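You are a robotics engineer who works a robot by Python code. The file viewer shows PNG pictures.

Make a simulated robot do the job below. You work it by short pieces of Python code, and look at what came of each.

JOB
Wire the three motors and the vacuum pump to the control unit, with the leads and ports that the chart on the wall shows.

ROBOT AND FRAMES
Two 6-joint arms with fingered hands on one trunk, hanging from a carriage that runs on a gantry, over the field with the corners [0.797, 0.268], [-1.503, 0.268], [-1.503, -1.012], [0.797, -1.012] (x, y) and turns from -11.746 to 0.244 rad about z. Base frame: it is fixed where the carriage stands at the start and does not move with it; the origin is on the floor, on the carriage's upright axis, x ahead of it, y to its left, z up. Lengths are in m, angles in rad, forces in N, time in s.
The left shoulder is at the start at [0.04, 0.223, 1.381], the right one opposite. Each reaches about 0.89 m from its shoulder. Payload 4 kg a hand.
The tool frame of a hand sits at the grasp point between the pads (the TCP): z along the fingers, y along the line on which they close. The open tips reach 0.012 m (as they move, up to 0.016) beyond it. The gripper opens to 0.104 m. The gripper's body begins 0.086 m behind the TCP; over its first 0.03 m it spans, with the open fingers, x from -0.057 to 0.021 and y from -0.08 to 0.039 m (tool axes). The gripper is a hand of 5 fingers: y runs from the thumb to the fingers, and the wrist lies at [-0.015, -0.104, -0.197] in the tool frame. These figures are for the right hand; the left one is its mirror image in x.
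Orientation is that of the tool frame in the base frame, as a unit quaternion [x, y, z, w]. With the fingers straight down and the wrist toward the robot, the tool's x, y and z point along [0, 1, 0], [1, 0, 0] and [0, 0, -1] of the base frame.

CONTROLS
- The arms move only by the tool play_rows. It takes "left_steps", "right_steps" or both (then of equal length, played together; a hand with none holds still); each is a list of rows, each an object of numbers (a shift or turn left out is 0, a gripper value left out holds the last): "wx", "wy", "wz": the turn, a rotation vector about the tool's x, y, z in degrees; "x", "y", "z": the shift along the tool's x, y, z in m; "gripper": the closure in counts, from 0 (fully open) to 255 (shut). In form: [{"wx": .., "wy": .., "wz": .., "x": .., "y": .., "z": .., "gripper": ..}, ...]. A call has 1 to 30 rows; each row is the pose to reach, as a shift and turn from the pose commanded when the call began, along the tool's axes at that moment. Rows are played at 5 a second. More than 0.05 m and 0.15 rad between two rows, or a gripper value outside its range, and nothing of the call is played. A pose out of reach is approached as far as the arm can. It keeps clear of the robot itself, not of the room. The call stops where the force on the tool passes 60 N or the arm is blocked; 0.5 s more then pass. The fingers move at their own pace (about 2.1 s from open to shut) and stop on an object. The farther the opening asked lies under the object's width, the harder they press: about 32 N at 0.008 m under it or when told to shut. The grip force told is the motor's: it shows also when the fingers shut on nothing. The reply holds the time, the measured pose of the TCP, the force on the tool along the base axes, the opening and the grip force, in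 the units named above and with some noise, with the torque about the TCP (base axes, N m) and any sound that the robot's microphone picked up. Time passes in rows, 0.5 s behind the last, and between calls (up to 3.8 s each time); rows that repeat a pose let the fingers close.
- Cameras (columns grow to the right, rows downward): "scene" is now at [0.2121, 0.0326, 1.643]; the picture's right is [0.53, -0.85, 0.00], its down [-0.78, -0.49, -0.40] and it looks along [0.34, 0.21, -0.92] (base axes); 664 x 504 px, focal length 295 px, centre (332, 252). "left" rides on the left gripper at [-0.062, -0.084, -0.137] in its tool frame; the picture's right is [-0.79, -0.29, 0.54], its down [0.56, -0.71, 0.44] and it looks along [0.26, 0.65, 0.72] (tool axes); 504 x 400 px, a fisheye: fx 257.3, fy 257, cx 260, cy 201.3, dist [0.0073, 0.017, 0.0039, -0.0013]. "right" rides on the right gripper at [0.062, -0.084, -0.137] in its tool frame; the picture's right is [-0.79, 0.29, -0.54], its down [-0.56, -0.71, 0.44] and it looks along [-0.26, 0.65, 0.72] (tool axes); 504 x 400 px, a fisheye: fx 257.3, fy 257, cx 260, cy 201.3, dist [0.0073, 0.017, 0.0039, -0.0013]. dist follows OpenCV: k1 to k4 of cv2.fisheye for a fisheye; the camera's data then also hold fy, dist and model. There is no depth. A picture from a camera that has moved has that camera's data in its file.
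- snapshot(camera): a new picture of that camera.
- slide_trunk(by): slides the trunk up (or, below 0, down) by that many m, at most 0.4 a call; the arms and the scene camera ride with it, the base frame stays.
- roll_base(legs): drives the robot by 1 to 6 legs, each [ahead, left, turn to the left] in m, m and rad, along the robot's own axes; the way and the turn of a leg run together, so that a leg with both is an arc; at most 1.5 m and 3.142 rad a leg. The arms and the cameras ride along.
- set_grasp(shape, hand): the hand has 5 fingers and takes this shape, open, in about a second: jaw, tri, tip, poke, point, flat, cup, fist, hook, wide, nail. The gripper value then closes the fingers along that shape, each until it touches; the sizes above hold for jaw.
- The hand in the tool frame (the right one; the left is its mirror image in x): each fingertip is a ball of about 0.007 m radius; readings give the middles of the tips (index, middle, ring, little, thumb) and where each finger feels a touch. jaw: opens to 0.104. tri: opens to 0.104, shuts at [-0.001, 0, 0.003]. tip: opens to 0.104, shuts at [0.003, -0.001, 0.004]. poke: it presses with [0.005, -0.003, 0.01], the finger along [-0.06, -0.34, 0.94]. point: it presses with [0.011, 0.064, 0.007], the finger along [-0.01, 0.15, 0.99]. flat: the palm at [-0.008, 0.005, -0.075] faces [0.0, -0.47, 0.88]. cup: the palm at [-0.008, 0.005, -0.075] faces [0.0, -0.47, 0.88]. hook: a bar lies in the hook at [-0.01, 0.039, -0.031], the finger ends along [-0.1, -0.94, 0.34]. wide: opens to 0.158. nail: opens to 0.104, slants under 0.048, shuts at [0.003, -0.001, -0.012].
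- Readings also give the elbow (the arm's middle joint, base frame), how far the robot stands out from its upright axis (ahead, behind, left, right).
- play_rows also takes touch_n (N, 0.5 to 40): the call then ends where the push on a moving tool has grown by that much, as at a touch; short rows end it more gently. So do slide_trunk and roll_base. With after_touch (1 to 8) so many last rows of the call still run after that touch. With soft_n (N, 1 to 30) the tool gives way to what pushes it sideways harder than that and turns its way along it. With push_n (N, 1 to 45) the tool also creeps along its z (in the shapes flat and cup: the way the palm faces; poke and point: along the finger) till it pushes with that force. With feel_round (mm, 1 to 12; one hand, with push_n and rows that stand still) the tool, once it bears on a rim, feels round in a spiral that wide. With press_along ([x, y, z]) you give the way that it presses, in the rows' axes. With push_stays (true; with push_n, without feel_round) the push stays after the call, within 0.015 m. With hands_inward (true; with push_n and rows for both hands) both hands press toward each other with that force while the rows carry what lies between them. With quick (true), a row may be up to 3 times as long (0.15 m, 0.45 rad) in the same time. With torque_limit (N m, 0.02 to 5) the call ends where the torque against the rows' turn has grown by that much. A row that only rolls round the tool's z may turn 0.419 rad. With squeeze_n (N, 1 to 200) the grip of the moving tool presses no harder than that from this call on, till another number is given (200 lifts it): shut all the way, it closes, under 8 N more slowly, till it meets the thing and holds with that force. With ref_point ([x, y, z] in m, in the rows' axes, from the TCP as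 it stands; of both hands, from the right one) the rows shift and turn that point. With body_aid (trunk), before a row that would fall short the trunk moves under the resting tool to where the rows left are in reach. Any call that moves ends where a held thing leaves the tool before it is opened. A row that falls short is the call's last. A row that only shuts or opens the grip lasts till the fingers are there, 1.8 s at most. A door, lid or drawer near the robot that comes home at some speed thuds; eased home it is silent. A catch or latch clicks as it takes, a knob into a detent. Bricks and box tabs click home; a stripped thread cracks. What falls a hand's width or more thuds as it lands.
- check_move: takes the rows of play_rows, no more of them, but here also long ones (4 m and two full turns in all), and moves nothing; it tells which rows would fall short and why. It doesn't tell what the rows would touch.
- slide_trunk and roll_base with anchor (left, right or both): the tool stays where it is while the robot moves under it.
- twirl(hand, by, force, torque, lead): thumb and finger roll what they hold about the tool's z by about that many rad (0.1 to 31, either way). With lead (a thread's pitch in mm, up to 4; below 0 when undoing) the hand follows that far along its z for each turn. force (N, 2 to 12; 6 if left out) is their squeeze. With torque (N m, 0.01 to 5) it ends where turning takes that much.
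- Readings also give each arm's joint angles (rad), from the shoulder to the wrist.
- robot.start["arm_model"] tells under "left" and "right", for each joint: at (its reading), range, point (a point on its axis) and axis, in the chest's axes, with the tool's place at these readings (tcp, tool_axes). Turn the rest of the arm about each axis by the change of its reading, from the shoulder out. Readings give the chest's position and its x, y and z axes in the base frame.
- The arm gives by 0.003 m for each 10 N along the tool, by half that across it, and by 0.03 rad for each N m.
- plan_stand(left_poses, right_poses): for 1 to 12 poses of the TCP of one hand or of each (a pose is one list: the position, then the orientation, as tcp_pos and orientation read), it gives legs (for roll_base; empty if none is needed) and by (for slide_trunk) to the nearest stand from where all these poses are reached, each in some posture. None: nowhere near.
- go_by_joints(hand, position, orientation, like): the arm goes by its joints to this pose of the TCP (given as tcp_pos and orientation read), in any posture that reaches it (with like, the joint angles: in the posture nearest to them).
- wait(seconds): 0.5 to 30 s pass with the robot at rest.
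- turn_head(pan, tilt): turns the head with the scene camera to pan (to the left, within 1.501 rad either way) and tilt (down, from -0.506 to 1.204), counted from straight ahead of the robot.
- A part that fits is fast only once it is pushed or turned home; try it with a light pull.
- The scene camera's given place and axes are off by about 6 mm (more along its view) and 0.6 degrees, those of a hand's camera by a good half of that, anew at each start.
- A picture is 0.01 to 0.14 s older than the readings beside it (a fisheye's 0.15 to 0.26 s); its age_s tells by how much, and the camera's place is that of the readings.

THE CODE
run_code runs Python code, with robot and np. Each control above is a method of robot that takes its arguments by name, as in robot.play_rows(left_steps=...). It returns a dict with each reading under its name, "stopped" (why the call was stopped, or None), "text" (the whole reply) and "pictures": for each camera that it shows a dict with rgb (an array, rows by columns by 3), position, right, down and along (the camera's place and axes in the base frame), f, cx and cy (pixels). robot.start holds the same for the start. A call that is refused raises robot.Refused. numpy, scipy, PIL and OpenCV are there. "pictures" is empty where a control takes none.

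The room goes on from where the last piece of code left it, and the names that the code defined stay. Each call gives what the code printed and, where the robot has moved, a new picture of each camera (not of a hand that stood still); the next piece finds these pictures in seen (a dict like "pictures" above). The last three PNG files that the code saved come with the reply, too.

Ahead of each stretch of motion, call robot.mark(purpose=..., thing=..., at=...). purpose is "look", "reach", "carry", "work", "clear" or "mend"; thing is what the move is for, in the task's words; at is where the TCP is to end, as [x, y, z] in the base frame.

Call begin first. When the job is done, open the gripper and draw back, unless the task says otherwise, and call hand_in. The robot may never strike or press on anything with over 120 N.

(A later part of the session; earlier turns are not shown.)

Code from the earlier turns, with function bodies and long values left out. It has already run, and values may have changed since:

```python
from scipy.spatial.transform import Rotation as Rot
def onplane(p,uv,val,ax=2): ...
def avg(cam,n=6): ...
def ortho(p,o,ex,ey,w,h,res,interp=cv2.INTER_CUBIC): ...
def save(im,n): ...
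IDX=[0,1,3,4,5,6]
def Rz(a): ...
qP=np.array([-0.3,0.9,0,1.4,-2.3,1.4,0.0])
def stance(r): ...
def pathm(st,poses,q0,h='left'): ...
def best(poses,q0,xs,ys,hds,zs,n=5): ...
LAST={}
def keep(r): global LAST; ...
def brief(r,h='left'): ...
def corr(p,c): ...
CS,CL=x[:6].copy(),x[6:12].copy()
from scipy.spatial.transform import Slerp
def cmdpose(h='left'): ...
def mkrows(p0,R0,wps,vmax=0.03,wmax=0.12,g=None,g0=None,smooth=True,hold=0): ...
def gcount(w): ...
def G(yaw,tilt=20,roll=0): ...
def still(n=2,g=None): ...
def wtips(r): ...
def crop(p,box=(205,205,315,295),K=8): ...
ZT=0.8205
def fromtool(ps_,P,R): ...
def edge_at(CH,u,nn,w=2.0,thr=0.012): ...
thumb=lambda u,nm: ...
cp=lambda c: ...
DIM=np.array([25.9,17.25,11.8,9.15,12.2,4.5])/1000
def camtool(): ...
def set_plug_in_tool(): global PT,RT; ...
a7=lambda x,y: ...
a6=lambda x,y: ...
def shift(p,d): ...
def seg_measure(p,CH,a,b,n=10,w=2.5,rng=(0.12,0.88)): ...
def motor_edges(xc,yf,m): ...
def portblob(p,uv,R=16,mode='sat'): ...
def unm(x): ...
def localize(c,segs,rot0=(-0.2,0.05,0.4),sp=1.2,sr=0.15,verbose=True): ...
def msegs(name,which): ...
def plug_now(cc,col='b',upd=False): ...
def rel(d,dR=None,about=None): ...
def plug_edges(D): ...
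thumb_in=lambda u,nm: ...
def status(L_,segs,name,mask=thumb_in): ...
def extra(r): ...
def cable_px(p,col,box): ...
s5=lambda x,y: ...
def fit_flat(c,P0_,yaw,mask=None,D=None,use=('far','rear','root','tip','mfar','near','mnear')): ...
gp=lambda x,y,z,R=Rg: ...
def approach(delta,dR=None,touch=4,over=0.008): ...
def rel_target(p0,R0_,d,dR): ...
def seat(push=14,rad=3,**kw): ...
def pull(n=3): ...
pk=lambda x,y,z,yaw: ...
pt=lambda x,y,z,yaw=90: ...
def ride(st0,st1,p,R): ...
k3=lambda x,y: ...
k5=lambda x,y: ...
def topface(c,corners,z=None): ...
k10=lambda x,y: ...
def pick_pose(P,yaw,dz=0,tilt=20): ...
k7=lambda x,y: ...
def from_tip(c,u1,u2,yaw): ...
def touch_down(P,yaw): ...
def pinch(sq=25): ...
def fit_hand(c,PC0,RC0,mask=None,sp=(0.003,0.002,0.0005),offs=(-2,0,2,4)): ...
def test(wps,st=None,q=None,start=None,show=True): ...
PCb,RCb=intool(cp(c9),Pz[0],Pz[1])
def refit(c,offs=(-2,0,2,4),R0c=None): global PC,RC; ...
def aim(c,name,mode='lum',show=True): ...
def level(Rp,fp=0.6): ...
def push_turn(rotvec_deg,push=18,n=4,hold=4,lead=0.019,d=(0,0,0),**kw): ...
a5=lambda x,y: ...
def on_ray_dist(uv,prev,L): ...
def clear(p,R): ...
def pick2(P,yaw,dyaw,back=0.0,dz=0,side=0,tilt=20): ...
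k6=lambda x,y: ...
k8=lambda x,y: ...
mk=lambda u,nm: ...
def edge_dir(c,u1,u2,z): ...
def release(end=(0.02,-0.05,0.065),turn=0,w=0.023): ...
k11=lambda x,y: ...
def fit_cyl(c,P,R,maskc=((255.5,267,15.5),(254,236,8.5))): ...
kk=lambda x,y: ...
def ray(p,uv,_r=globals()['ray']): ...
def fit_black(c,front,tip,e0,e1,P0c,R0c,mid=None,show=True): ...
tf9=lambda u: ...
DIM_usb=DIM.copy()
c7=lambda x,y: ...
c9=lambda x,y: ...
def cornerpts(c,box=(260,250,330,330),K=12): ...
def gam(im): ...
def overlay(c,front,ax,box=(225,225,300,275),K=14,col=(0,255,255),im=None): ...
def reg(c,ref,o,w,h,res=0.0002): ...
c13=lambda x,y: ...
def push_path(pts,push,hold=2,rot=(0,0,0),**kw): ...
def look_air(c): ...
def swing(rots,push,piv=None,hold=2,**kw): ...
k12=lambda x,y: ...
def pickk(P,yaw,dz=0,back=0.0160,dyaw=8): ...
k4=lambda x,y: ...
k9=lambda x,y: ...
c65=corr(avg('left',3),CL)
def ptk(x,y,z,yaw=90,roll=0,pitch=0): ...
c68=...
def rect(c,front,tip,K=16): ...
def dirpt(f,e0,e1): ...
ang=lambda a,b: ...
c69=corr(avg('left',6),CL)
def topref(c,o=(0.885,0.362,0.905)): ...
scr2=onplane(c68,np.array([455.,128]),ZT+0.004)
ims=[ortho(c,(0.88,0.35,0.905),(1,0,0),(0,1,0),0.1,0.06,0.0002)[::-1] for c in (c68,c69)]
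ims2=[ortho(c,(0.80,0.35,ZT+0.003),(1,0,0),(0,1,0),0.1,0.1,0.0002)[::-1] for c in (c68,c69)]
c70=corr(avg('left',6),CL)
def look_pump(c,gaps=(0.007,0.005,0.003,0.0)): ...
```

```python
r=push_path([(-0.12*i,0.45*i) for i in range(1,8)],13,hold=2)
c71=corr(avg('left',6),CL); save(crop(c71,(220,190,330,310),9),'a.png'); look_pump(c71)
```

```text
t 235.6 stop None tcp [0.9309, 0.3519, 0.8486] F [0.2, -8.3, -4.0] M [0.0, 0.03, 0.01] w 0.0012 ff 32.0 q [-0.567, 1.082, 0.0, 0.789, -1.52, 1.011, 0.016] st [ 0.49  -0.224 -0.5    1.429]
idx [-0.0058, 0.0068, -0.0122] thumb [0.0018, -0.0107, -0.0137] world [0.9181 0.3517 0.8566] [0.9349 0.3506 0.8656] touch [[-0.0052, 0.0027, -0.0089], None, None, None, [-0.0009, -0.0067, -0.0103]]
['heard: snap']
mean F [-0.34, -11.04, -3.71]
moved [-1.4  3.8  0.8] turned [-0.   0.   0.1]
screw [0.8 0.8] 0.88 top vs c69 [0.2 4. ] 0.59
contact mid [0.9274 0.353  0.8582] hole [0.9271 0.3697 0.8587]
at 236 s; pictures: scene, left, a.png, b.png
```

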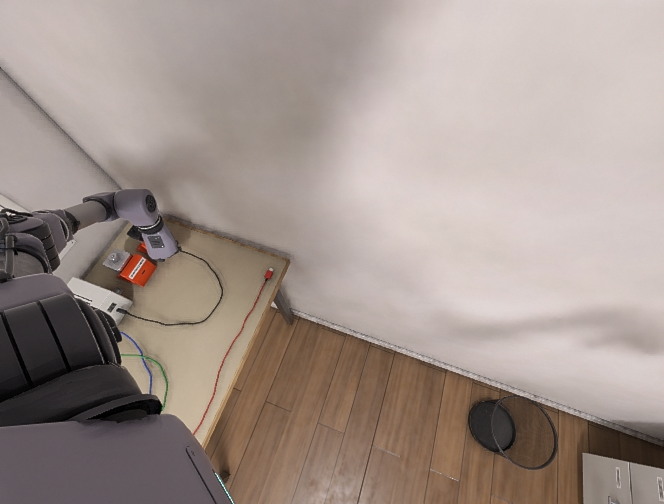

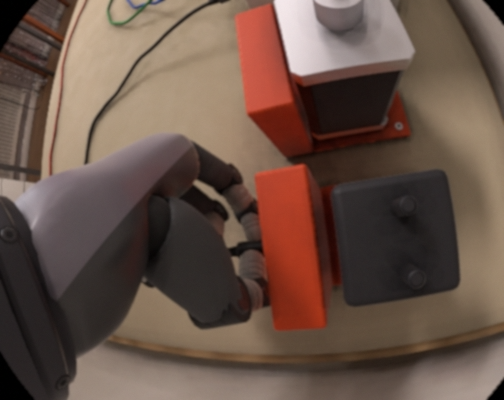

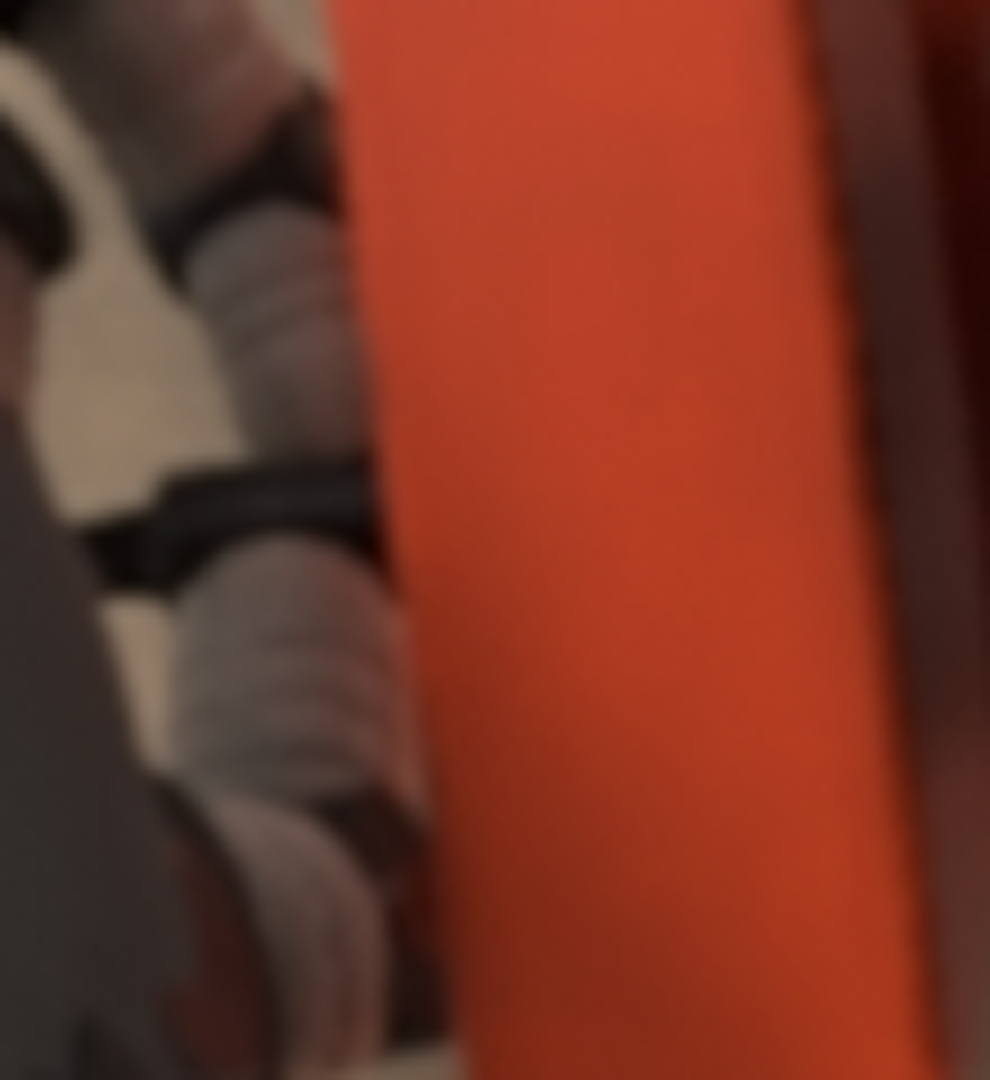

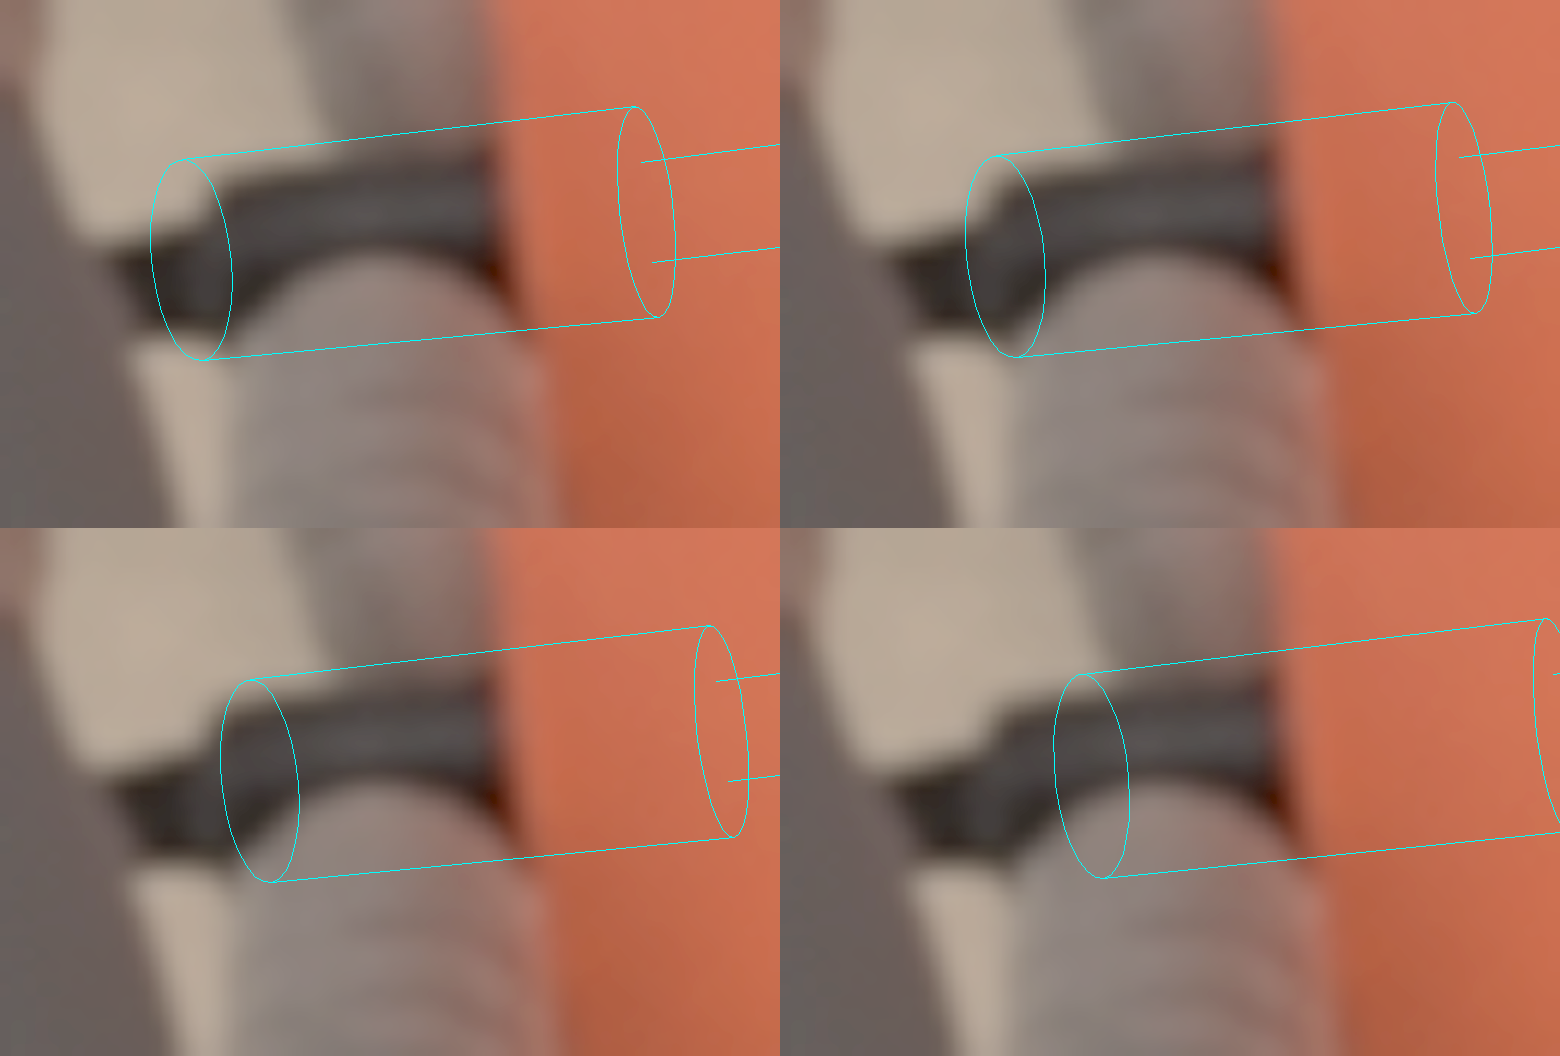

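```python
c72=corr(avg('left',6),CL); print(c72.get('age_s'),c72['position'],c71['position']); look_pump(c72,(0.004,0.003,0.002,0.001))
```

```text
0.222 [0.9186 0.403  1.0132] [0.9186 0.403  1.0132]
screw [0.8 1. ] 0.88 top vs c69 [0.2 4. ] 0.59
contact mid [0.9274 0.353  0.8582] hole [0.9271 0.3697 0.8587]
at 236 s; pictures: b.png
```

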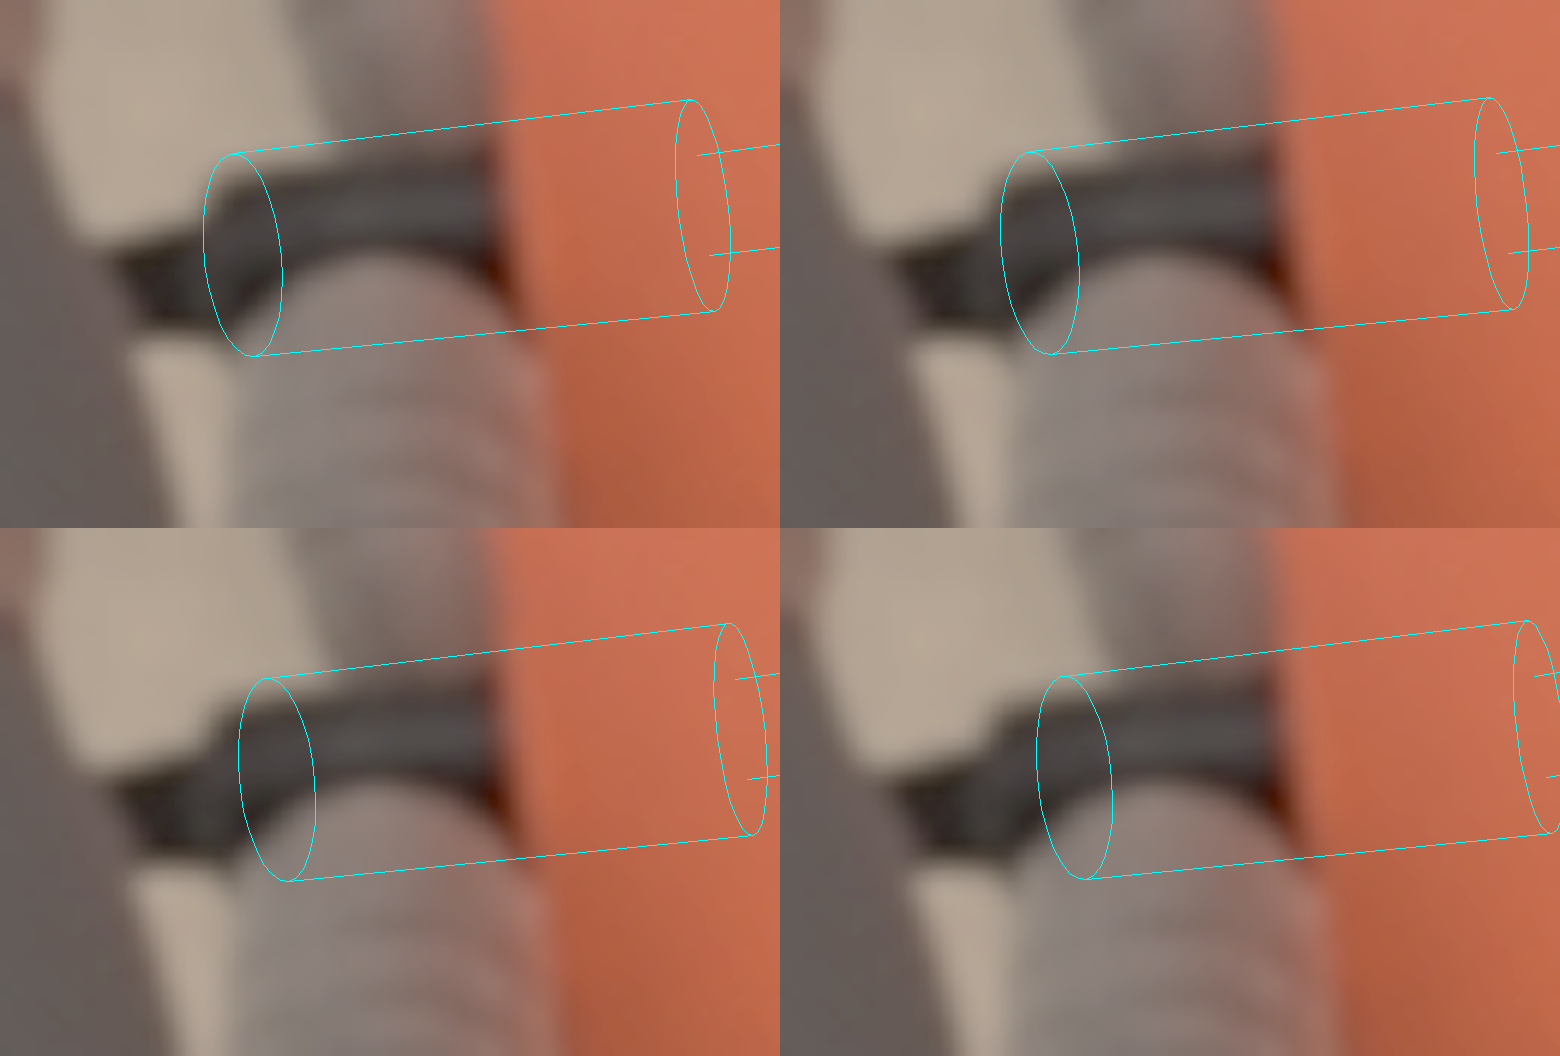

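```python
r=push_path([(0,-0.5)],12,hold=2)
c72=corr(avg('left',6),CL); look_pump(c72,(0.003,0.002,0.001,0.0))
robot.mark(purpose="work",thing="black lead in the pump (light pull)",at=cmdpose()[0].tolist())
r=pull(3); print(r.get('left_mean force')); wtips(r)
s73=corr(avg('scene',8),CS); save(crop(s73,(240,245,300,305),16),'s.png')
```

```text
t 236.5 stop None tcp [0.9312, 0.3534, 0.85] F [0.1, -8.7, -3.2] M [0.07, 0.02, -0.01] w 0.0012 ff 31.8 q [-0.565, 1.082, 0.0, 0.784, -1.52, 1.012, 0.01] st [ 0.49  -0.224 -0.5    1.429]
idx [-0.0058, 0.0068, -0.0122] thumb [0.0014, -0.0108, -0.0139] world [0.9183 0.3532 0.858 ] [0.935  0.3525 0.8672] touch [[-0.0049, 0.0036, -0.0088], None, None, None, [-0.0004, -0.008, -0.0091]]
[]
mean F [0.45, -8.91, -3.0]
moved [0.3 1.5 1.4] turned [-0.  -0.1 -0.1]
screw [ 1.  -2.8] 0.9 top vs c69 [0.2 0.6] 0.55
contact mid [0.9283 0.3543 0.8591] hole [0.9271 0.3663 0.8587]
t 237.5 stop None tcp [0.9328, 0.3509, 0.851] F [2.3, 4.6, -3.4] M [-0.04, 0.01, -0.14] w 0.0012 ff 31.7 q [-0.574, 1.086, 0.0, 0.812, -1.532, 1.005, 0.038] st [ 0.491 -0.222 -0.499  1.431]
[]
moved [ 1.6 -2.5  1. ]
[1.25, -0.96, -3.97]
idx [-0.0061, 0.008, -0.0102] thumb [-0.0007, -0.0119, -0.0126] world [0.9197 0.3511 0.8567] [0.9372 0.3525 0.8677] touch [[-0.0049, 0.0033, -0.0087], None, None, None, [-0.0024, -0.0078, -0.0095]]
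at 238 s; pictures: scene, b.png, s.png
```

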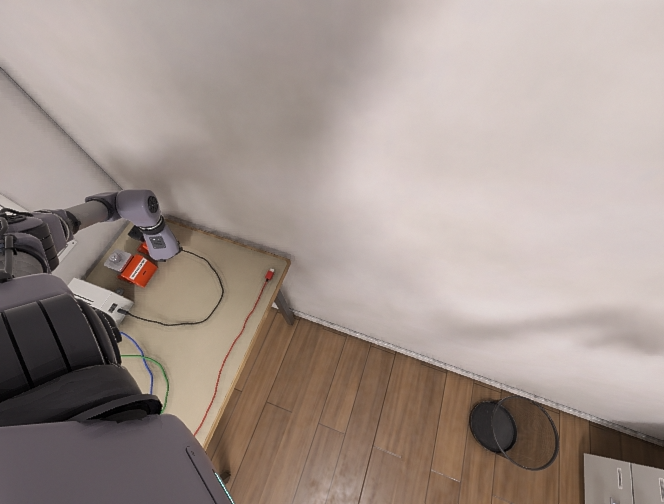

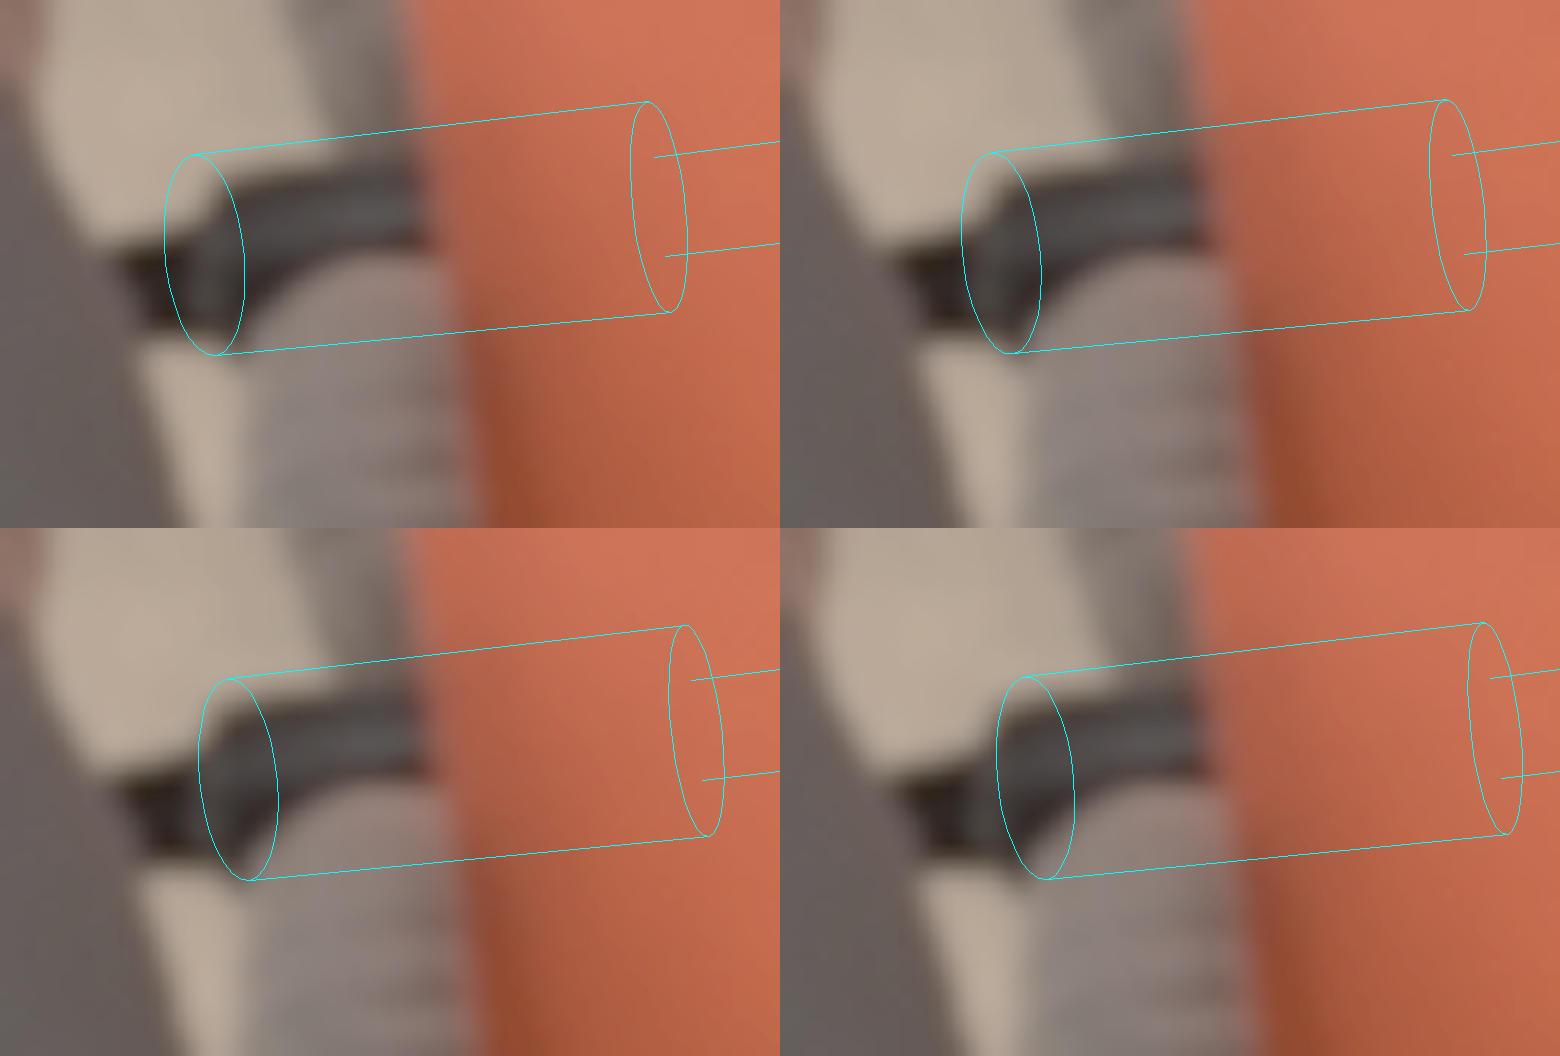

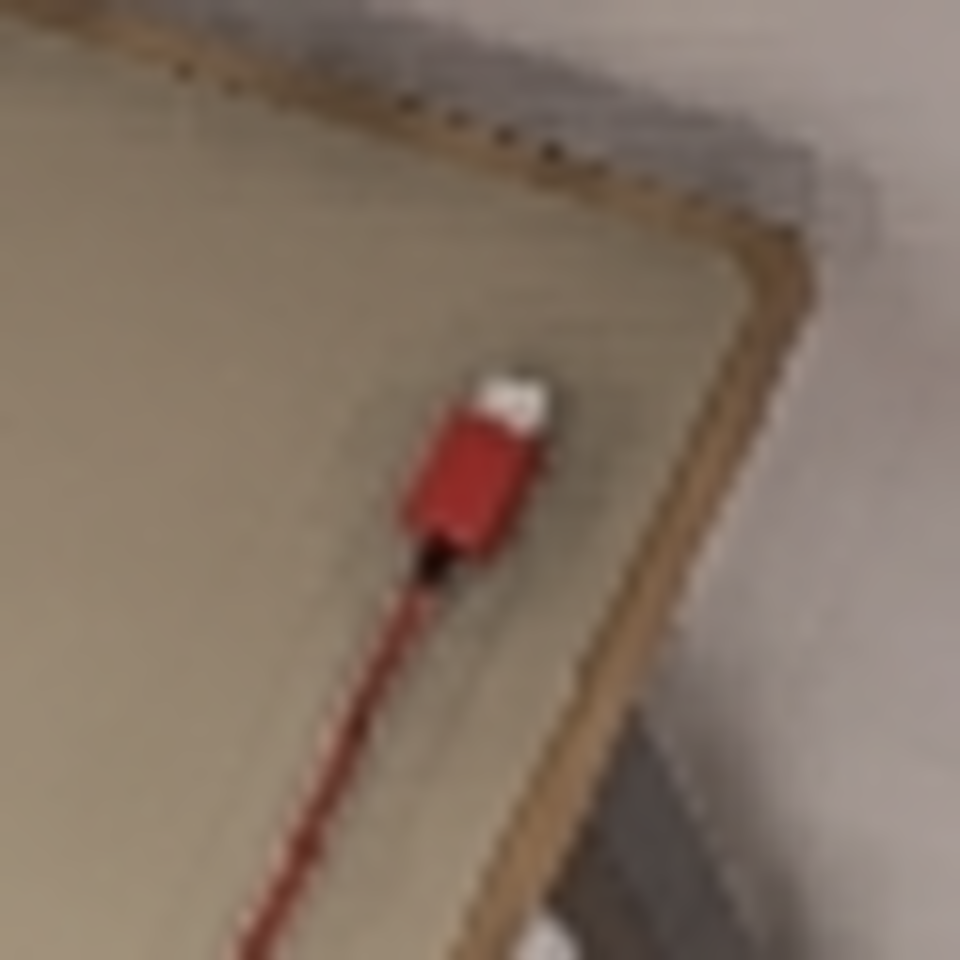

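```python
DIM[3]=DIM_usb[3]
save(crop(c65,(400,310,500,380),10),'a.png')
k16=lambda x,y:np.array([(x+.5)/16-.5+240,(y+.5)/16-.5+245])
Rf=onplane(s73,k16(500,425),ZT+0.0118); Rr=onplane(s73,k16(447,535),ZT+0.0118); print('red',Rf,Rr,ang(Rr,Rf))
```

```text
red [0.9678 0.0199 0.8323] [0.9434 0.0199 0.8323] 0.08976805875147462
at 238 s; pictures: a.png
```

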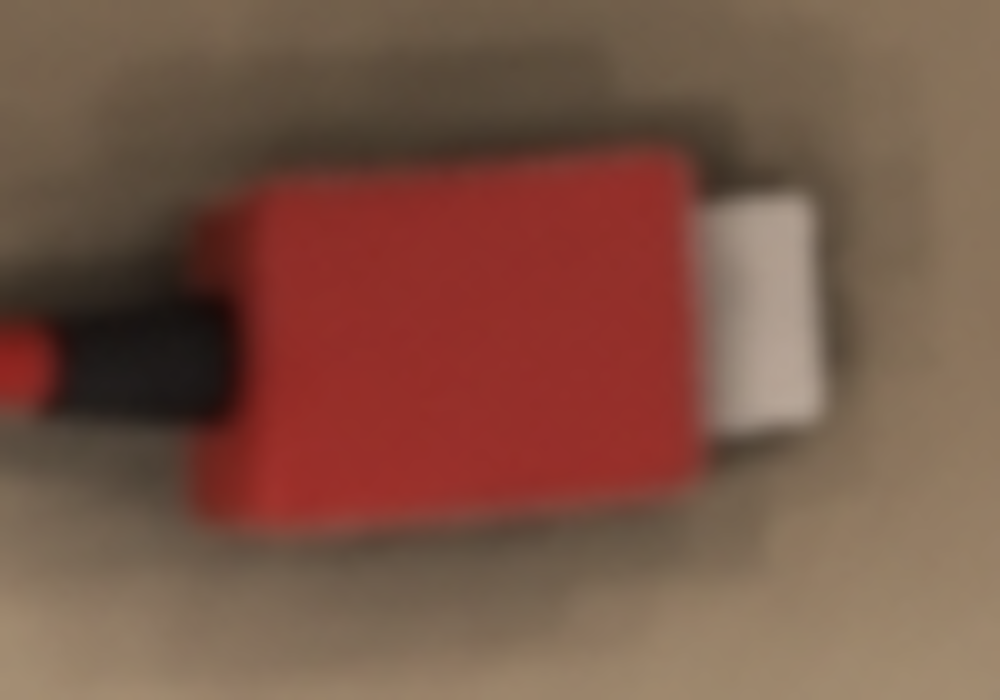

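```python
q10=lambda x,y:np.array([(x+.5)/10-.5+400,(y+.5)/10-.5+310])
PR,yawR,Ln=topface(c65,[q10(255,178),q10(690,143),q10(705,487),q10(262,533)]); print(PR,yawR,Ln)
PTb,RTb=fromtool(camtool(),PCb,RCb)
def ptb(x,y,z,yaw=90):
    R=Rz(np.radians(yaw))@RTb.T; return np.array([x,y,z])-R@PTb,R
p_a,R_a=cmdpose(); st0=stance(LAST)
upv=np.array([-0.47,0,0.88])
wrel=[(p_a+[0,-0.008,0]+0.008*upv,R_a),(p_a+[0,-0.018,0]+0.03*upv,R_a),(np.array([0.905,0.29,0.915]),G(75,20)@np.eye(3))]
Rm=Slerp([0,1],Rot.from_matrix([R_a,G(45)]))(0.45).as_matrix(); wrel[-1]=(np.array([0.905,0.295,0.915]),Rm)
m,qs=test(wrel); qe=qs[-1]; pe,Re=wrel[-1]; print('wrist',pe+Re@[0.015,-0.104,-0.197],clear(pe,Re))
res_=[]
for x in (0.46,0.49,0.52):
    for y in (-0.66,-0.63,-0.6,-0.57,-0.54):
        st=(x,y,-0.5,1.43); p1=pe+[x-st0[0],y-st0[1],0]
        m,qs=test([pick2(PR,yawR,4,0,dz) for dz in (0.05,0.02,0)],st=st,q=qe,start=(p1,Re),show=False)
        res_.append((round(float(m),2),x,y,p1.round(2).tolist(),qs[-1][IDX].round(2).tolist() if qs else None))
for a in sorted(res_,key=lambda a:-a[0])[:10]: print(a)
print('shoulder'); o2=best([ptb(0.8265,y,0.8594,yw) for y,yw in ((0.31,90),(0.3687,90),(0.3687,93))],qP,np.arange(0.44,0.54,0.02),np.arange(-0.3,-0.15,0.02),[-0.5],[1.43],n=25)
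print(clear(*ptb(0.8265,0.3687,0.8594)),clear(*pick2(PR,yawR,4,0,0)))
```

```text
[0.9682 0.0201 0.8264] -0.7085795790960229 0.02574620801715873
-1 5 7 [[-0.7, 1.15, 0.93, -1.45, 0.95, 0.11], [-1.05, 1.43, 1.25, -1.43, 0.84, 0.23], [-1.05, 1.43, 1.25, -1.43, 0.84, 0.23]]
wrist [0.9374 0.2263 1.1249] [(np.float64(37.6), ('wrist', 'wall')), (np.float64(56.5), ('idx', 'sh')), (np.float64(62.1), ('idx', 'pump'))]
(0.08, 0.46, -0.57, [0.87, -0.05, 0.92], [-0.41, 0.97, 0.93, -2.71, 0.8, -0.8])
(0.08, 0.46, -0.54, [0.87, -0.02, 0.92], [-0.43, 0.96, 1.04, -2.76, 0.89, -0.73])
(0.07, 0.46, -0.6, [0.87, -0.08, 0.92], [-0.38, 0.97, 0.78, -2.64, 0.7, -0.92])
(0.06, 0.46, -0.63, [0.87, -0.11, 0.92], [-0.3, 0.96, 0.6, -2.56, 0.59, -1.08])
(0.05, 0.49, -0.54, [0.9, -0.02, 0.92], [-0.54, 0.98, 1.14, -2.76, 0.89, -0.62])
(0.04, 0.49, -0.57, [0.9, -0.05, 0.92], [-0.54, 0.99, 1.03, -2.71, 0.8, -0.69])
(0.03, 0.49, -0.6, [0.9, -0.08, 0.92], [-0.51, 0.99, 0.9, -2.65, 0.7, -0.79])
(0.01, 0.49, -0.63, [0.9, -0.11, 0.92], [-0.46, 0.98, 0.74, -2.57, 0.6, -0.94])
(-0.12, 0.46, -0.66, [0.87, -0.14, 0.92], [-0.13, 0.93, 0.28, -2.4, 0.43, -1.42])
(-1.0, 0.49, -0.66, [0.9, -0.14, 0.92], None)
shoulder
0.5 [ 0.54 -0.2  -0.5   1.43] [[-0.65, 0.99, 1.19, -1.99, 1.48, 0.4], [-0.63, 1.01, 0.97, -1.92, 1.43, 0.23]]
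0.49 [ 0.54 -0.18 -0.5   1.43] [[-0.63, 0.98, 1.24, -2.01, 1.51, 0.45], [-0.64, 1.01, 1.04, -1.93, 1.45, 0.3]]
0.49 [ 0.54 -0.22 -0.5   1.43] [[-0.65, 1.01, 1.13, -1.97, 1.46, 0.35], [-0.62, 1.02, 0.89, -1.92, 1.42, 0.17]]
0.48 [ 0.52 -0.2  -0.5   1.43] [[-0.57, 0.98, 1.13, -2.02, 1.53, 0.37], [-0.55, 1.0, 0.91, -1.97, 1.48, 0.2]]
0.46 [ 0.54 -0.16 -0.5   1.43] [[-0.61, 0.95, 1.28, -2.04, 1.55, 0.5], [-0.64, 1.0, 1.1, -1.94, 1.47, 0.36]]
0.45 [ 0.52 -0.18 -0.5   1.43] [[-0.56, 0.97, 1.19, -2.04, 1.56, 0.42], [-0.56, 1.0, 0.98, -1.97, 1.49, 0.27]]
0.44 [ 0.5  -0.2  -0.5   1.43] [[-0.49, 0.97, 1.08, -2.06, 1.57, 0.33], [-0.46, 0.99, 0.84, -2.02, 1.52, 0.17]]
0.43 [ 0.52 -0.22 -0.5   1.43] [[-0.58, 1.0, 1.08, -2.01, 1.5, 0.31], [-0.53, 1.01, 0.83, -1.97, 1.46, 0.13]]
0.42 [ 0.52 -0.16 -0.5   1.43] [[-0.54, 0.94, 1.23, -2.07, 1.59, 0.47], [-0.56, 0.99, 1.05, -1.98, 1.51, 0.33]]
0.41 [ 0.5  -0.18 -0.5   1.43] [[-0.48, 0.95, 1.13, -2.08, 1.6, 0.39], [-0.47, 0.99, 0.92, -2.02, 1.53, 0.23]]
0.4 [ 0.54 -0.24 -0.5   1.43] [[-0.66, 1.01, 1.07, -1.95, 1.44, 0.29], [-0.59, 1.01, 0.8, -1.92, 1.41, 0.09]]
0.38 [ 0.5  -0.16 -0.5   1.43] [[-0.47, 0.93, 1.18, -2.1, 1.63, 0.44], [-0.48, 0.98, 0.99, -2.03, 1.55, 0.29]]
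0.37 [ 0.48 -0.18 -0.5   1.43] [[-0.4, 0.94, 1.07, -2.12, 1.63, 0.35], [-0.38, 0.97, 0.85, -2.08, 1.57, 0.19]]
0.37 [ 0.48 -0.2  -0.5   1.43] [[-0.41, 0.96, 1.01, -2.11, 1.61, 0.3], [-0.36, 0.98, 0.77, -2.09, 1.55, 0.13]]
0.36 [ 0.5  -0.22 -0.5   1.43] [[-0.49, 0.98, 1.02, -2.05, 1.54, 0.28], [-0.43, 0.99, 0.76, -2.03, 1.5, 0.09]]
0.35 [ 0.48 -0.16 -0.5   1.43] [[-0.39, 0.92, 1.12, -2.14, 1.66, 0.4], [-0.39, 0.96, 0.92, -2.08, 1.59, 0.26]]
0.34 [ 0.46 -0.18 -0.5   1.43] [[-0.32, 0.92, 1.0, -2.17, 1.67, 0.31], [-0.28, 0.96, 0.77, -2.15, 1.6, 0.15]]
0.34 [ 0.52 -0.24 -0.5   1.43] [[-0.58, 1.0, 1.01, -1.99, 1.48, 0.26], [-0.49, 1.0, 0.74, -1.98, 1.45, 0.06]]
0.31 [ 0.46 -0.16 -0.5   1.43] [[-0.31, 0.91, 1.05, -2.19, 1.69, 0.36], [-0.29, 0.95, 0.84, -2.14, 1.62, 0.21]]
0.3 [ 0.54 -0.26 -0.5   1.43] [[-0.65, 1.02, 1.0, -1.94, 1.42, 0.22], [-0.55, 1.01, 0.7, -1.94, 1.4, 0.01]]
0.29 [ 0.44 -0.16 -0.5   1.43] [[-0.23, 0.89, 0.98, -2.24, 1.72, 0.31], [-0.19, 0.93, 0.76, -2.22, 1.65, 0.17]]
0.28 [ 0.46 -0.2  -0.5   1.43] [[-0.32, 0.94, 0.94, -2.17, 1.64, 0.25], [-0.25, 0.96, 0.68, -2.17, 1.58, 0.08]]
0.28 [ 0.44 -0.18 -0.5   1.43] [[-0.23, 0.91, 0.93, -2.23, 1.69, 0.26], [-0.17, 0.94, 0.68, -2.23, 1.62, 0.1]]
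0.27 [ 0.48 -0.22 -0.5   1.43] [[-0.41, 0.97, 0.95, -2.1, 1.58, 0.24], [-0.32, 0.98, 0.67, -2.11, 1.53, 0.05]]
0.26 [ 0.5  -0.24 -0.5   1.43] [[-0.49, 0.99, 0.95, -2.04, 1.52, 0.22], [-0.39, 0.99, 0.66, -2.05, 1.48, 0.02]]
[(np.float64(0.5), ('thumb', 'sh')), (np.float64(3.4), ('idx', 'sh')), (np.float64(13.6), ('thumb', 'pump'))] [(np.float64(22.6), ('cam', 'wall')), (np.float64(62.8), ('thumb', 'wall')), (np.float64(67.7), ('idx', 'wall'))]
at 238 s; pictures: none, as the robot has not moved
```

```python
wrel=[(p_a+[0,-0.008,0]+0.008*upv,R_a),(p_a+[0,-0.018,0]+0.03*upv,R_a),(np.array([0.905,0.305,0.925]),R_a)]
m,qs=test(wrel); qe=qs[-1]; pe,Re=wrel[-1]; print('wrist',pe+Re@[0.015,-0.104,-0.197],clear(pe,Re))
res_=[]
for zt in (1.43,1.36):
  for x in (0.40,0.43,0.46,0.49,0.52):
    for y in (-0.66,-0.63,-0.6,-0.57,-0.54,-0.51):
        p1=pe+[x-st0[0],y-st0[1],0]; dz0=0.022+1.43-zt
        m,qs=test([pick2(PR,yawR,4,0,max(dz0,0.05))],st=(x,y,-0.5,1.43),q=qe,start=(p1,Re),show=False)
        if m<0: continue
        m2,qs2=pathm((x,y,-0.5,zt),[pick2(PR,yawR,4,0,dz) for dz in (0.022,0)],qs[-1])
        res_.append((round(float(min(m,m2)),2),round(float(m),2),round(float(m2),2),zt,x,y,qs2[-1][IDX].round(2).tolist() if qs2 else None))
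for a in sorted(res_,key=lambda a:-a[0])[:16]: print(a)
print('shoulder'); o2=best([ptb(0.8265,y,0.8594,yw) for y,yw in ((0.31,90),(0.3687,90),(0.3687,93))],qP,np.arange(0.42,0.53,0.02),np.arange(-0.32,-0.23,0.02),[-0.5],[1.36],n=14)
print(robot.start['arm_model']['left'])
```

```text
-1 2 4 [[-0.72, 1.15, 0.94, -1.44, 0.94, 0.11], [-0.97, 1.29, 1.1, -1.24, 0.8, 0.17]]
wrist [0.9176 0.278  1.1463] [(np.float64(57.4), ('wrist', 'wall')), (np.float64(63.6), ('idx', 'pump')), (np.float64(63.6), ('idx', 'sh'))]
shoulder
0.43 [ 0.48 -0.24 -0.5   1.36] [[-0.72, 1.23, 1.14, -1.74, 1.49, 0.32], [-0.66, 1.2, 0.9, -1.75, 1.5, 0.13]]
0.42 [ 0.46 -0.24 -0.5   1.36] [[-0.6, 1.19, 1.08, -1.83, 1.57, 0.28], [-0.52, 1.17, 0.82, -1.86, 1.57, 0.09]]
0.41 [ 0.48 -0.26 -0.5   1.36] [[-0.72, 1.23, 1.08, -1.73, 1.48, 0.26], [-0.61, 1.18, 0.81, -1.78, 1.51, 0.05]]
0.33 [ 0.44 -0.24 -0.5   1.36] [[-0.48, 1.15, 1.01, -1.92, 1.64, 0.24], [-0.37, 1.13, 0.73, -1.97, 1.62, 0.04]]
0.32 [ 0.46 -0.26 -0.5   1.36] [[-0.6, 1.19, 1.01, -1.83, 1.56, 0.22], [-0.47, 1.15, 0.72, -1.9, 1.57, 0.01]]
0.31 [ 0.5  -0.28 -0.5   1.36] [[-0.85, 1.26, 1.07, -1.65, 1.39, 0.22], [-0.7, 1.19, 0.78, -1.72, 1.45, 0.01]]
0.3 [ 0.5  -0.24 -0.5   1.36] [[-0.85, 1.27, 1.2, -1.66, 1.4, 0.35], [-0.79, 1.23, 0.97, -1.65, 1.42, 0.16]]
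0.3 [ 0.48 -0.28 -0.5   1.36] [[-0.71, 1.22, 1.01, -1.74, 1.47, 0.19], [-0.55, 1.16, 0.7, -1.83, 1.51, -0.03]]
0.3 [ 0.5  -0.26 -0.5   1.36] [[-0.85, 1.27, 1.14, -1.65, 1.39, 0.29], [-0.75, 1.21, 0.88, -1.68, 1.43, 0.09]]
0.27 [ 0.5  -0.3  -0.5   1.36] [[-0.82, 1.25, 1.0, -1.66, 1.39, 0.15], [-0.62, 1.17, 0.67, -1.77, 1.46, -0.08]]
0.23 [ 0.42 -0.24 -0.5   1.36] [[-0.35, 1.11, 0.93, -2.02, 1.7, 0.19], [-0.22, 1.1, 0.63, -2.1, 1.67, -0.02]]
0.23 [ 0.52 -0.32 -0.5   1.36] [[-0.92, 1.26, 0.98, -1.58, 1.32, 0.11], [-0.67, 1.16, 0.63, -1.73, 1.42, -0.14]]
0.23 [ 0.44 -0.26 -0.5   1.36] [[-0.47, 1.15, 0.94, -1.92, 1.62, 0.17], [-0.32, 1.12, 0.63, -2.02, 1.61, -0.04]]
0.21 [ 0.46 -0.28 -0.5   1.36] [[-0.58, 1.19, 0.94, -1.84, 1.55, 0.15], [-0.4, 1.14, 0.61, -1.96, 1.56, -0.08]]
{'at': [0.0171, 0.89186, 0.0, 2.30872, 0.68434, -1.47725, 0.55362], 'range': [[-1.15192, 2.96706], [-0.40143, 2.56563], [0.0, 0.0], [0.03491, 2.51327], [-2.86234, 2.86234], [-2.00713, 2.00713], [-3.00197, 3.00197]], 'point': [[0.04, 0.1524, 0.0], [0.04, 0.223, 0.0], [0.0411, 0.3033, -0.0648], [0.074, 0.4908, -0.2155], [0.167, 0.4565, -0.1863], [0.3471, 0.3998, -0.0751], [0.3802, 0.3998, -0.119]], 'axis': [[0.0, -1.0, 0.0], [0.9999, 0.0, 0.0171], [0.0, 0.0, 0.0], [0.0133, -0.628, -0.7781], [-0.7326, 0.5235, -0.435], [-0.42, -0.8506, -0.3164], [-0.6018, 0.0, 0.7987]], 'slides': [False, False, False, False, False, False, False], 'tcp': [0.4515, 0.3848, -0.2723], 'tool_axes': [[0.0, 1.0, 0.0], [1.0, 0.0, 0.0], [0.0, 0.0, -1.0]]}
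at 238 s; pictures: none, as the robot has not moved
```

```python
res_=[]
for dx in (-0.03,-0.015,0,0.01):
  for dy in (-0.03,-0.05,-0.07):
    for dz in (0.045,0.06):
      for rl in (0,6,12):
        for yw in (0,-10,-20):
          for pit in (0,5):
            R1=Rz(np.radians(yw))@Rot.from_euler('y',rl,degrees=True).as_matrix()@Rot.from_euler('x',pit,degrees=True).as_matrix()@R_a; p1=p_a+[dx,dy,dz]
            wx=(p1+R1@[0.015,-0.104,-0.197])[0]
            if wx>0.965: continue
            Rh=Slerp([0,1],Rot.from_matrix([R_a,R1]))(0.3).as_matrix()
            w_=[(p_a+[0,-0.008,0]+0.008*upv,R_a),(p_a+[0,-0.02,0]+0.022*upv,Rh),(p1,R1)]
            m,qs=test(w_,show=False); res_.append((round(float(m),2),dx,dy,dz,rl,yw,pit,round(wx,3),qs[-1][IDX].round(2).tolist()))
for a in sorted(res_,key=lambda a:-a[0])[:25]: print(a)
```

```text
(0.42, -0.03, -0.07, 0.045, 12, 0, 5, np.float64(0.96), [-0.73, 1.25, 1.2, -1.63, 1.17, 0.48])
(0.42, -0.015, -0.07, 0.045, 12, -20, 0, np.float64(0.963), [-0.73, 1.26, 1.2, -1.66, 1.16, 0.16])
(0.41, -0.03, -0.03, 0.045, 12, 0, 0, np.float64(0.961), [-0.74, 1.24, 1.02, -1.46, 1.16, 0.22])
(0.41, -0.03, -0.03, 0.045, 12, 0, 5, np.float64(0.96), [-0.74, 1.24, 1.07, -1.57, 1.16, 0.34])
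(0.41, -0.03, -0.05, 0.045, 12, 0, 5, np.float64(0.96), [-0.74, 1.25, 1.14, -1.6, 1.16, 0.41])
(0.41, -0.015, -0.03, 0.045, 12, -20, 0, np.float64(0.963), [-0.74, 1.26, 1.07, -1.6, 1.14, 0.02])
(0.41, -0.015, -0.05, 0.045, 12, -20, 0, np.float64(0.963), [-0.74, 1.26, 1.14, -1.63, 1.14, 0.09])
(0.41, -0.015, -0.07, 0.045, 12, -20, 5, np.float64(0.956), [-0.73, 1.27, 1.26, -1.78, 1.15, 0.28])
(0.4, -0.03, -0.07, 0.045, 12, 0, 0, np.float64(0.961), [-0.76, 1.25, 1.15, -1.5, 1.15, 0.36])
(0.4, -0.015, -0.05, 0.045, 12, -20, 5, np.float64(0.956), [-0.76, 1.27, 1.21, -1.73, 1.12, 0.21])
(0.39, -0.03, -0.05, 0.045, 12, 0, 0, np.float64(0.961), [-0.76, 1.25, 1.09, -1.47, 1.15, 0.29])
(0.38, -0.03, -0.07, 0.045, 12, -10, 5, np.float64(0.952), [-0.77, 1.27, 1.25, -1.68, 1.13, 0.39])
(0.38, -0.015, -0.03, 0.045, 12, -20, 5, np.float64(0.956), [-0.77, 1.28, 1.15, -1.7, 1.1, 0.15])
(0.38, 0, -0.03, 0.045, 6, -10, 0, np.float64(0.963), [-0.77, 1.27, 1.05, -1.46, 1.04, 0.09])
(0.38, 0, -0.07, 0.045, 6, -10, 0, np.float64(0.963), [-0.78, 1.28, 1.18, -1.52, 1.03, 0.24])
(0.38, 0, -0.07, 0.045, 6, -10, 5, np.float64(0.96), [-0.76, 1.28, 1.23, -1.66, 1.04, 0.38])
(0.38, 0.01, -0.05, 0.045, 6, -20, 5, np.float64(0.96), [-0.77, 1.29, 1.18, -1.67, 1.0, 0.18])
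(0.38, 0.01, -0.07, 0.045, 6, -20, 5, np.float64(0.96), [-0.75, 1.29, 1.24, -1.72, 1.03, 0.25])
(0.37, 0, -0.03, 0.045, 6, -10, 5, np.float64(0.96), [-0.78, 1.28, 1.11, -1.58, 1.01, 0.23])
(0.37, 0, -0.05, 0.045, 6, -10, 0, np.float64(0.963), [-0.78, 1.28, 1.11, -1.48, 1.03, 0.17])
(0.37, 0, -0.05, 0.045, 6, -10, 5, np.float64(0.96), [-0.78, 1.29, 1.17, -1.61, 1.02, 0.31])
(0.37, 0.01, -0.03, 0.045, 6, -20, 5, np.float64(0.96), [-0.78, 1.29, 1.12, -1.63, 0.99, 0.11])
(0.36, -0.03, -0.03, 0.045, 12, -10, 0, np.float64(0.956), [-0.79, 1.27, 1.07, -1.5, 1.12, 0.13])
(0.36, -0.03, -0.05, 0.045, 12, -10, 5, np.float64(0.952), [-0.79, 1.28, 1.2, -1.64, 1.11, 0.33])
(0.36, -0.03, -0.07, 0.045, 12, -10, 0, np.float64(0.956), [-0.79, 1.28, 1.2, -1.55, 1.12, 0.27])
at 238 s; pictures: none, as the robot has not moved
```

```python
R1=Rz(np.radians(-20))@Rot.from_euler('y',12,degrees=True).as_matrix()@R_a; p1_=p_a+[-0.018,-0.05,0.047]; Rh=Slerp([0,1],Rot.from_matrix([R_a,R1]))(0.3).as_matrix()
wrel=[(p_a+[0,-0.008,0]+0.008*upv,R_a),(p_a+[0,-0.02,0]+0.022*upv,Rh),(p1_,R1)]
m,qs=test(wrel); qe=qs[-1]; pe,Re=wrel[-1]; print(clear(pe,Re))
res_=[]
for zt in (1.43,1.39,1.36):
  for x in (0.43,0.46,0.49):
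    for y in (-0.66,-0.63,-0.6,-0.57,-0.54,-0.51):
        p1=pe+[x-st0[0],y-st0[1],0]; dz0=0.022+1.43-zt
        m,qs=test([pick2(PR,yawR,4,0,max(dz0,0.05))],st=(x,y,-0.5,1.43),q=qe,start=(p1,Re),show=False)
        if m<0: continue
        m2,qs2=pathm((x,y,-0.5,zt),[pick2(PR,yawR,4,0,dz) for dz in (0.022,0)],qs[-1])
        res_.append((round(float(min(m,m2)),2),round(float(m),2),round(float(m2),2),zt,x,y,qs2[-1][IDX].round(2).tolist() if qs2 else None))
for a in sorted(res_,key=lambda a:-a[0])[:24]: print(a)
```

```text
0.37 5 5 [[-0.66, 1.13, 0.91, -1.5, 0.99, 0.09], [-0.78, 1.28, 1.15, -1.6, 1.12, 0.1], [-0.78, 1.28, 1.15, -1.6, 1.12, 0.1]]
[(np.float64(14.6), ('wrist', 'wall')), (np.float64(51.9), ('cam', 'wall')), (np.float64(52.6), ('idx', 'sh'))]
(0.39, 0.39, 0.39, 1.39, 0.46, -0.63, [-0.52, 1.09, 0.83, -2.47, 0.68, -0.93])
(0.39, 0.39, 0.45, 1.36, 0.43, -0.63, [-0.51, 1.15, 0.85, -2.39, 0.72, -0.97])
(0.39, 0.39, 0.41, 1.36, 0.43, -0.6, [-0.55, 1.17, 0.99, -2.46, 0.8, -0.83])
(0.36, 0.36, 0.36, 1.39, 0.49, -0.63, [-0.66, 1.12, 0.94, -2.47, 0.66, -0.78])
(0.35, 0.4, 0.35, 1.36, 0.43, -0.57, [-0.56, 1.18, 1.1, -2.51, 0.88, -0.73])
(0.35, 0.35, 0.35, 1.36, 0.46, -0.66, [-0.62, 1.17, 0.81, -2.29, 0.61, -1.0])
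(0.33, 0.33, 0.33, 1.36, 0.46, -0.63, [-0.68, 1.2, 0.96, -2.37, 0.69, -0.81])
(0.32, 0.39, 0.32, 1.39, 0.46, -0.6, [-0.56, 1.1, 0.98, -2.54, 0.76, -0.79])
(0.32, 0.33, 0.32, 1.39, 0.49, -0.66, [-0.6, 1.09, 0.78, -2.38, 0.57, -0.97])
(0.32, 0.34, 0.32, 1.39, 0.49, -0.6, [-0.7, 1.13, 1.08, -2.55, 0.74, -0.65])
(0.32, 0.32, 0.32, 1.36, 0.46, -0.54, [-0.7, 1.22, 1.3, -2.55, 0.94, -0.52])
(0.31, 0.38, 0.31, 1.39, 0.43, -0.6, [-0.41, 1.06, 0.87, -2.55, 0.78, -0.92])
(0.3, 0.39, 0.3, 1.43, 0.49, -0.63, [-0.46, 0.98, 0.74, -2.57, 0.6, -0.94])
(0.3, 0.41, 0.3, 1.39, 0.43, -0.63, [-0.35, 1.05, 0.7, -2.49, 0.68, -1.07])
(0.3, 0.39, 0.3, 1.36, 0.43, -0.54, [-0.56, 1.17, 1.2, -2.56, 0.97, -0.66])
(0.3, 0.3, 0.3, 1.36, 0.46, -0.6, [-0.71, 1.22, 1.09, -2.44, 0.77, -0.68])
(0.3, 0.3, 0.3, 1.36, 0.46, -0.57, [-0.72, 1.23, 1.2, -2.5, 0.85, -0.58])
(0.28, 0.38, 0.28, 1.36, 0.43, -0.66, [-0.43, 1.12, 0.68, -2.32, 0.64, -1.16])
(0.27, 0.34, 0.27, 1.39, 0.46, -0.57, [-0.58, 1.1, 1.1, -2.59, 0.85, -0.69])
(0.27, 0.35, 0.27, 1.36, 0.46, -0.51, [-0.67, 1.2, 1.38, -2.59, 1.03, -0.48])
(0.26, 0.33, 0.26, 1.39, 0.43, -0.57, [-0.44, 1.07, 0.99, -2.61, 0.86, -0.82])
(0.26, 0.33, 0.26, 1.39, 0.49, -0.57, [-0.7, 1.14, 1.19, -2.6, 0.83, -0.56])
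(0.25, 0.36, 0.25, 1.39, 0.46, -0.66, [-0.44, 1.06, 0.65, -2.37, 0.58, -1.12])
(0.25, 0.34, 0.25, 1.36, 0.43, -0.51, [-0.54, 1.15, 1.29, -2.61, 1.06, -0.61])
at 238 s; pictures: none, as the robot has not moved
```

```python
robot.mark(purpose="clear",thing="black lead",at=wrel[-1][0].tolist())
rows,poses=mkrows(p_a,R_a,wrel,vmax=0.02,g=gcount(0.018))
for rw in rows[-2:]: rw['gripper']=float(gcount(0.031))
r=keep(robot.play_rows(left_steps=still(1,gcount(0.018))+rows)); brief(r); extra(r)
c74=corr(avg('left',3),CL); save(crop(c74,(220,100,480,330),4),'a.png')
```

```text
t 240.9 stop None tcp [0.9131, 0.2978, 0.8978] F [0.3, -0.1, 0.3] M [0.01, -0.01, 0.01] w 0.0304 ff 0.1 q [-0.791, 1.293, 0.0, 1.164, -1.583, 1.115, 0.108] st [ 0.491 -0.223 -0.5    1.431]
[]
at 241 s; pictures: scene, left, a.png
```

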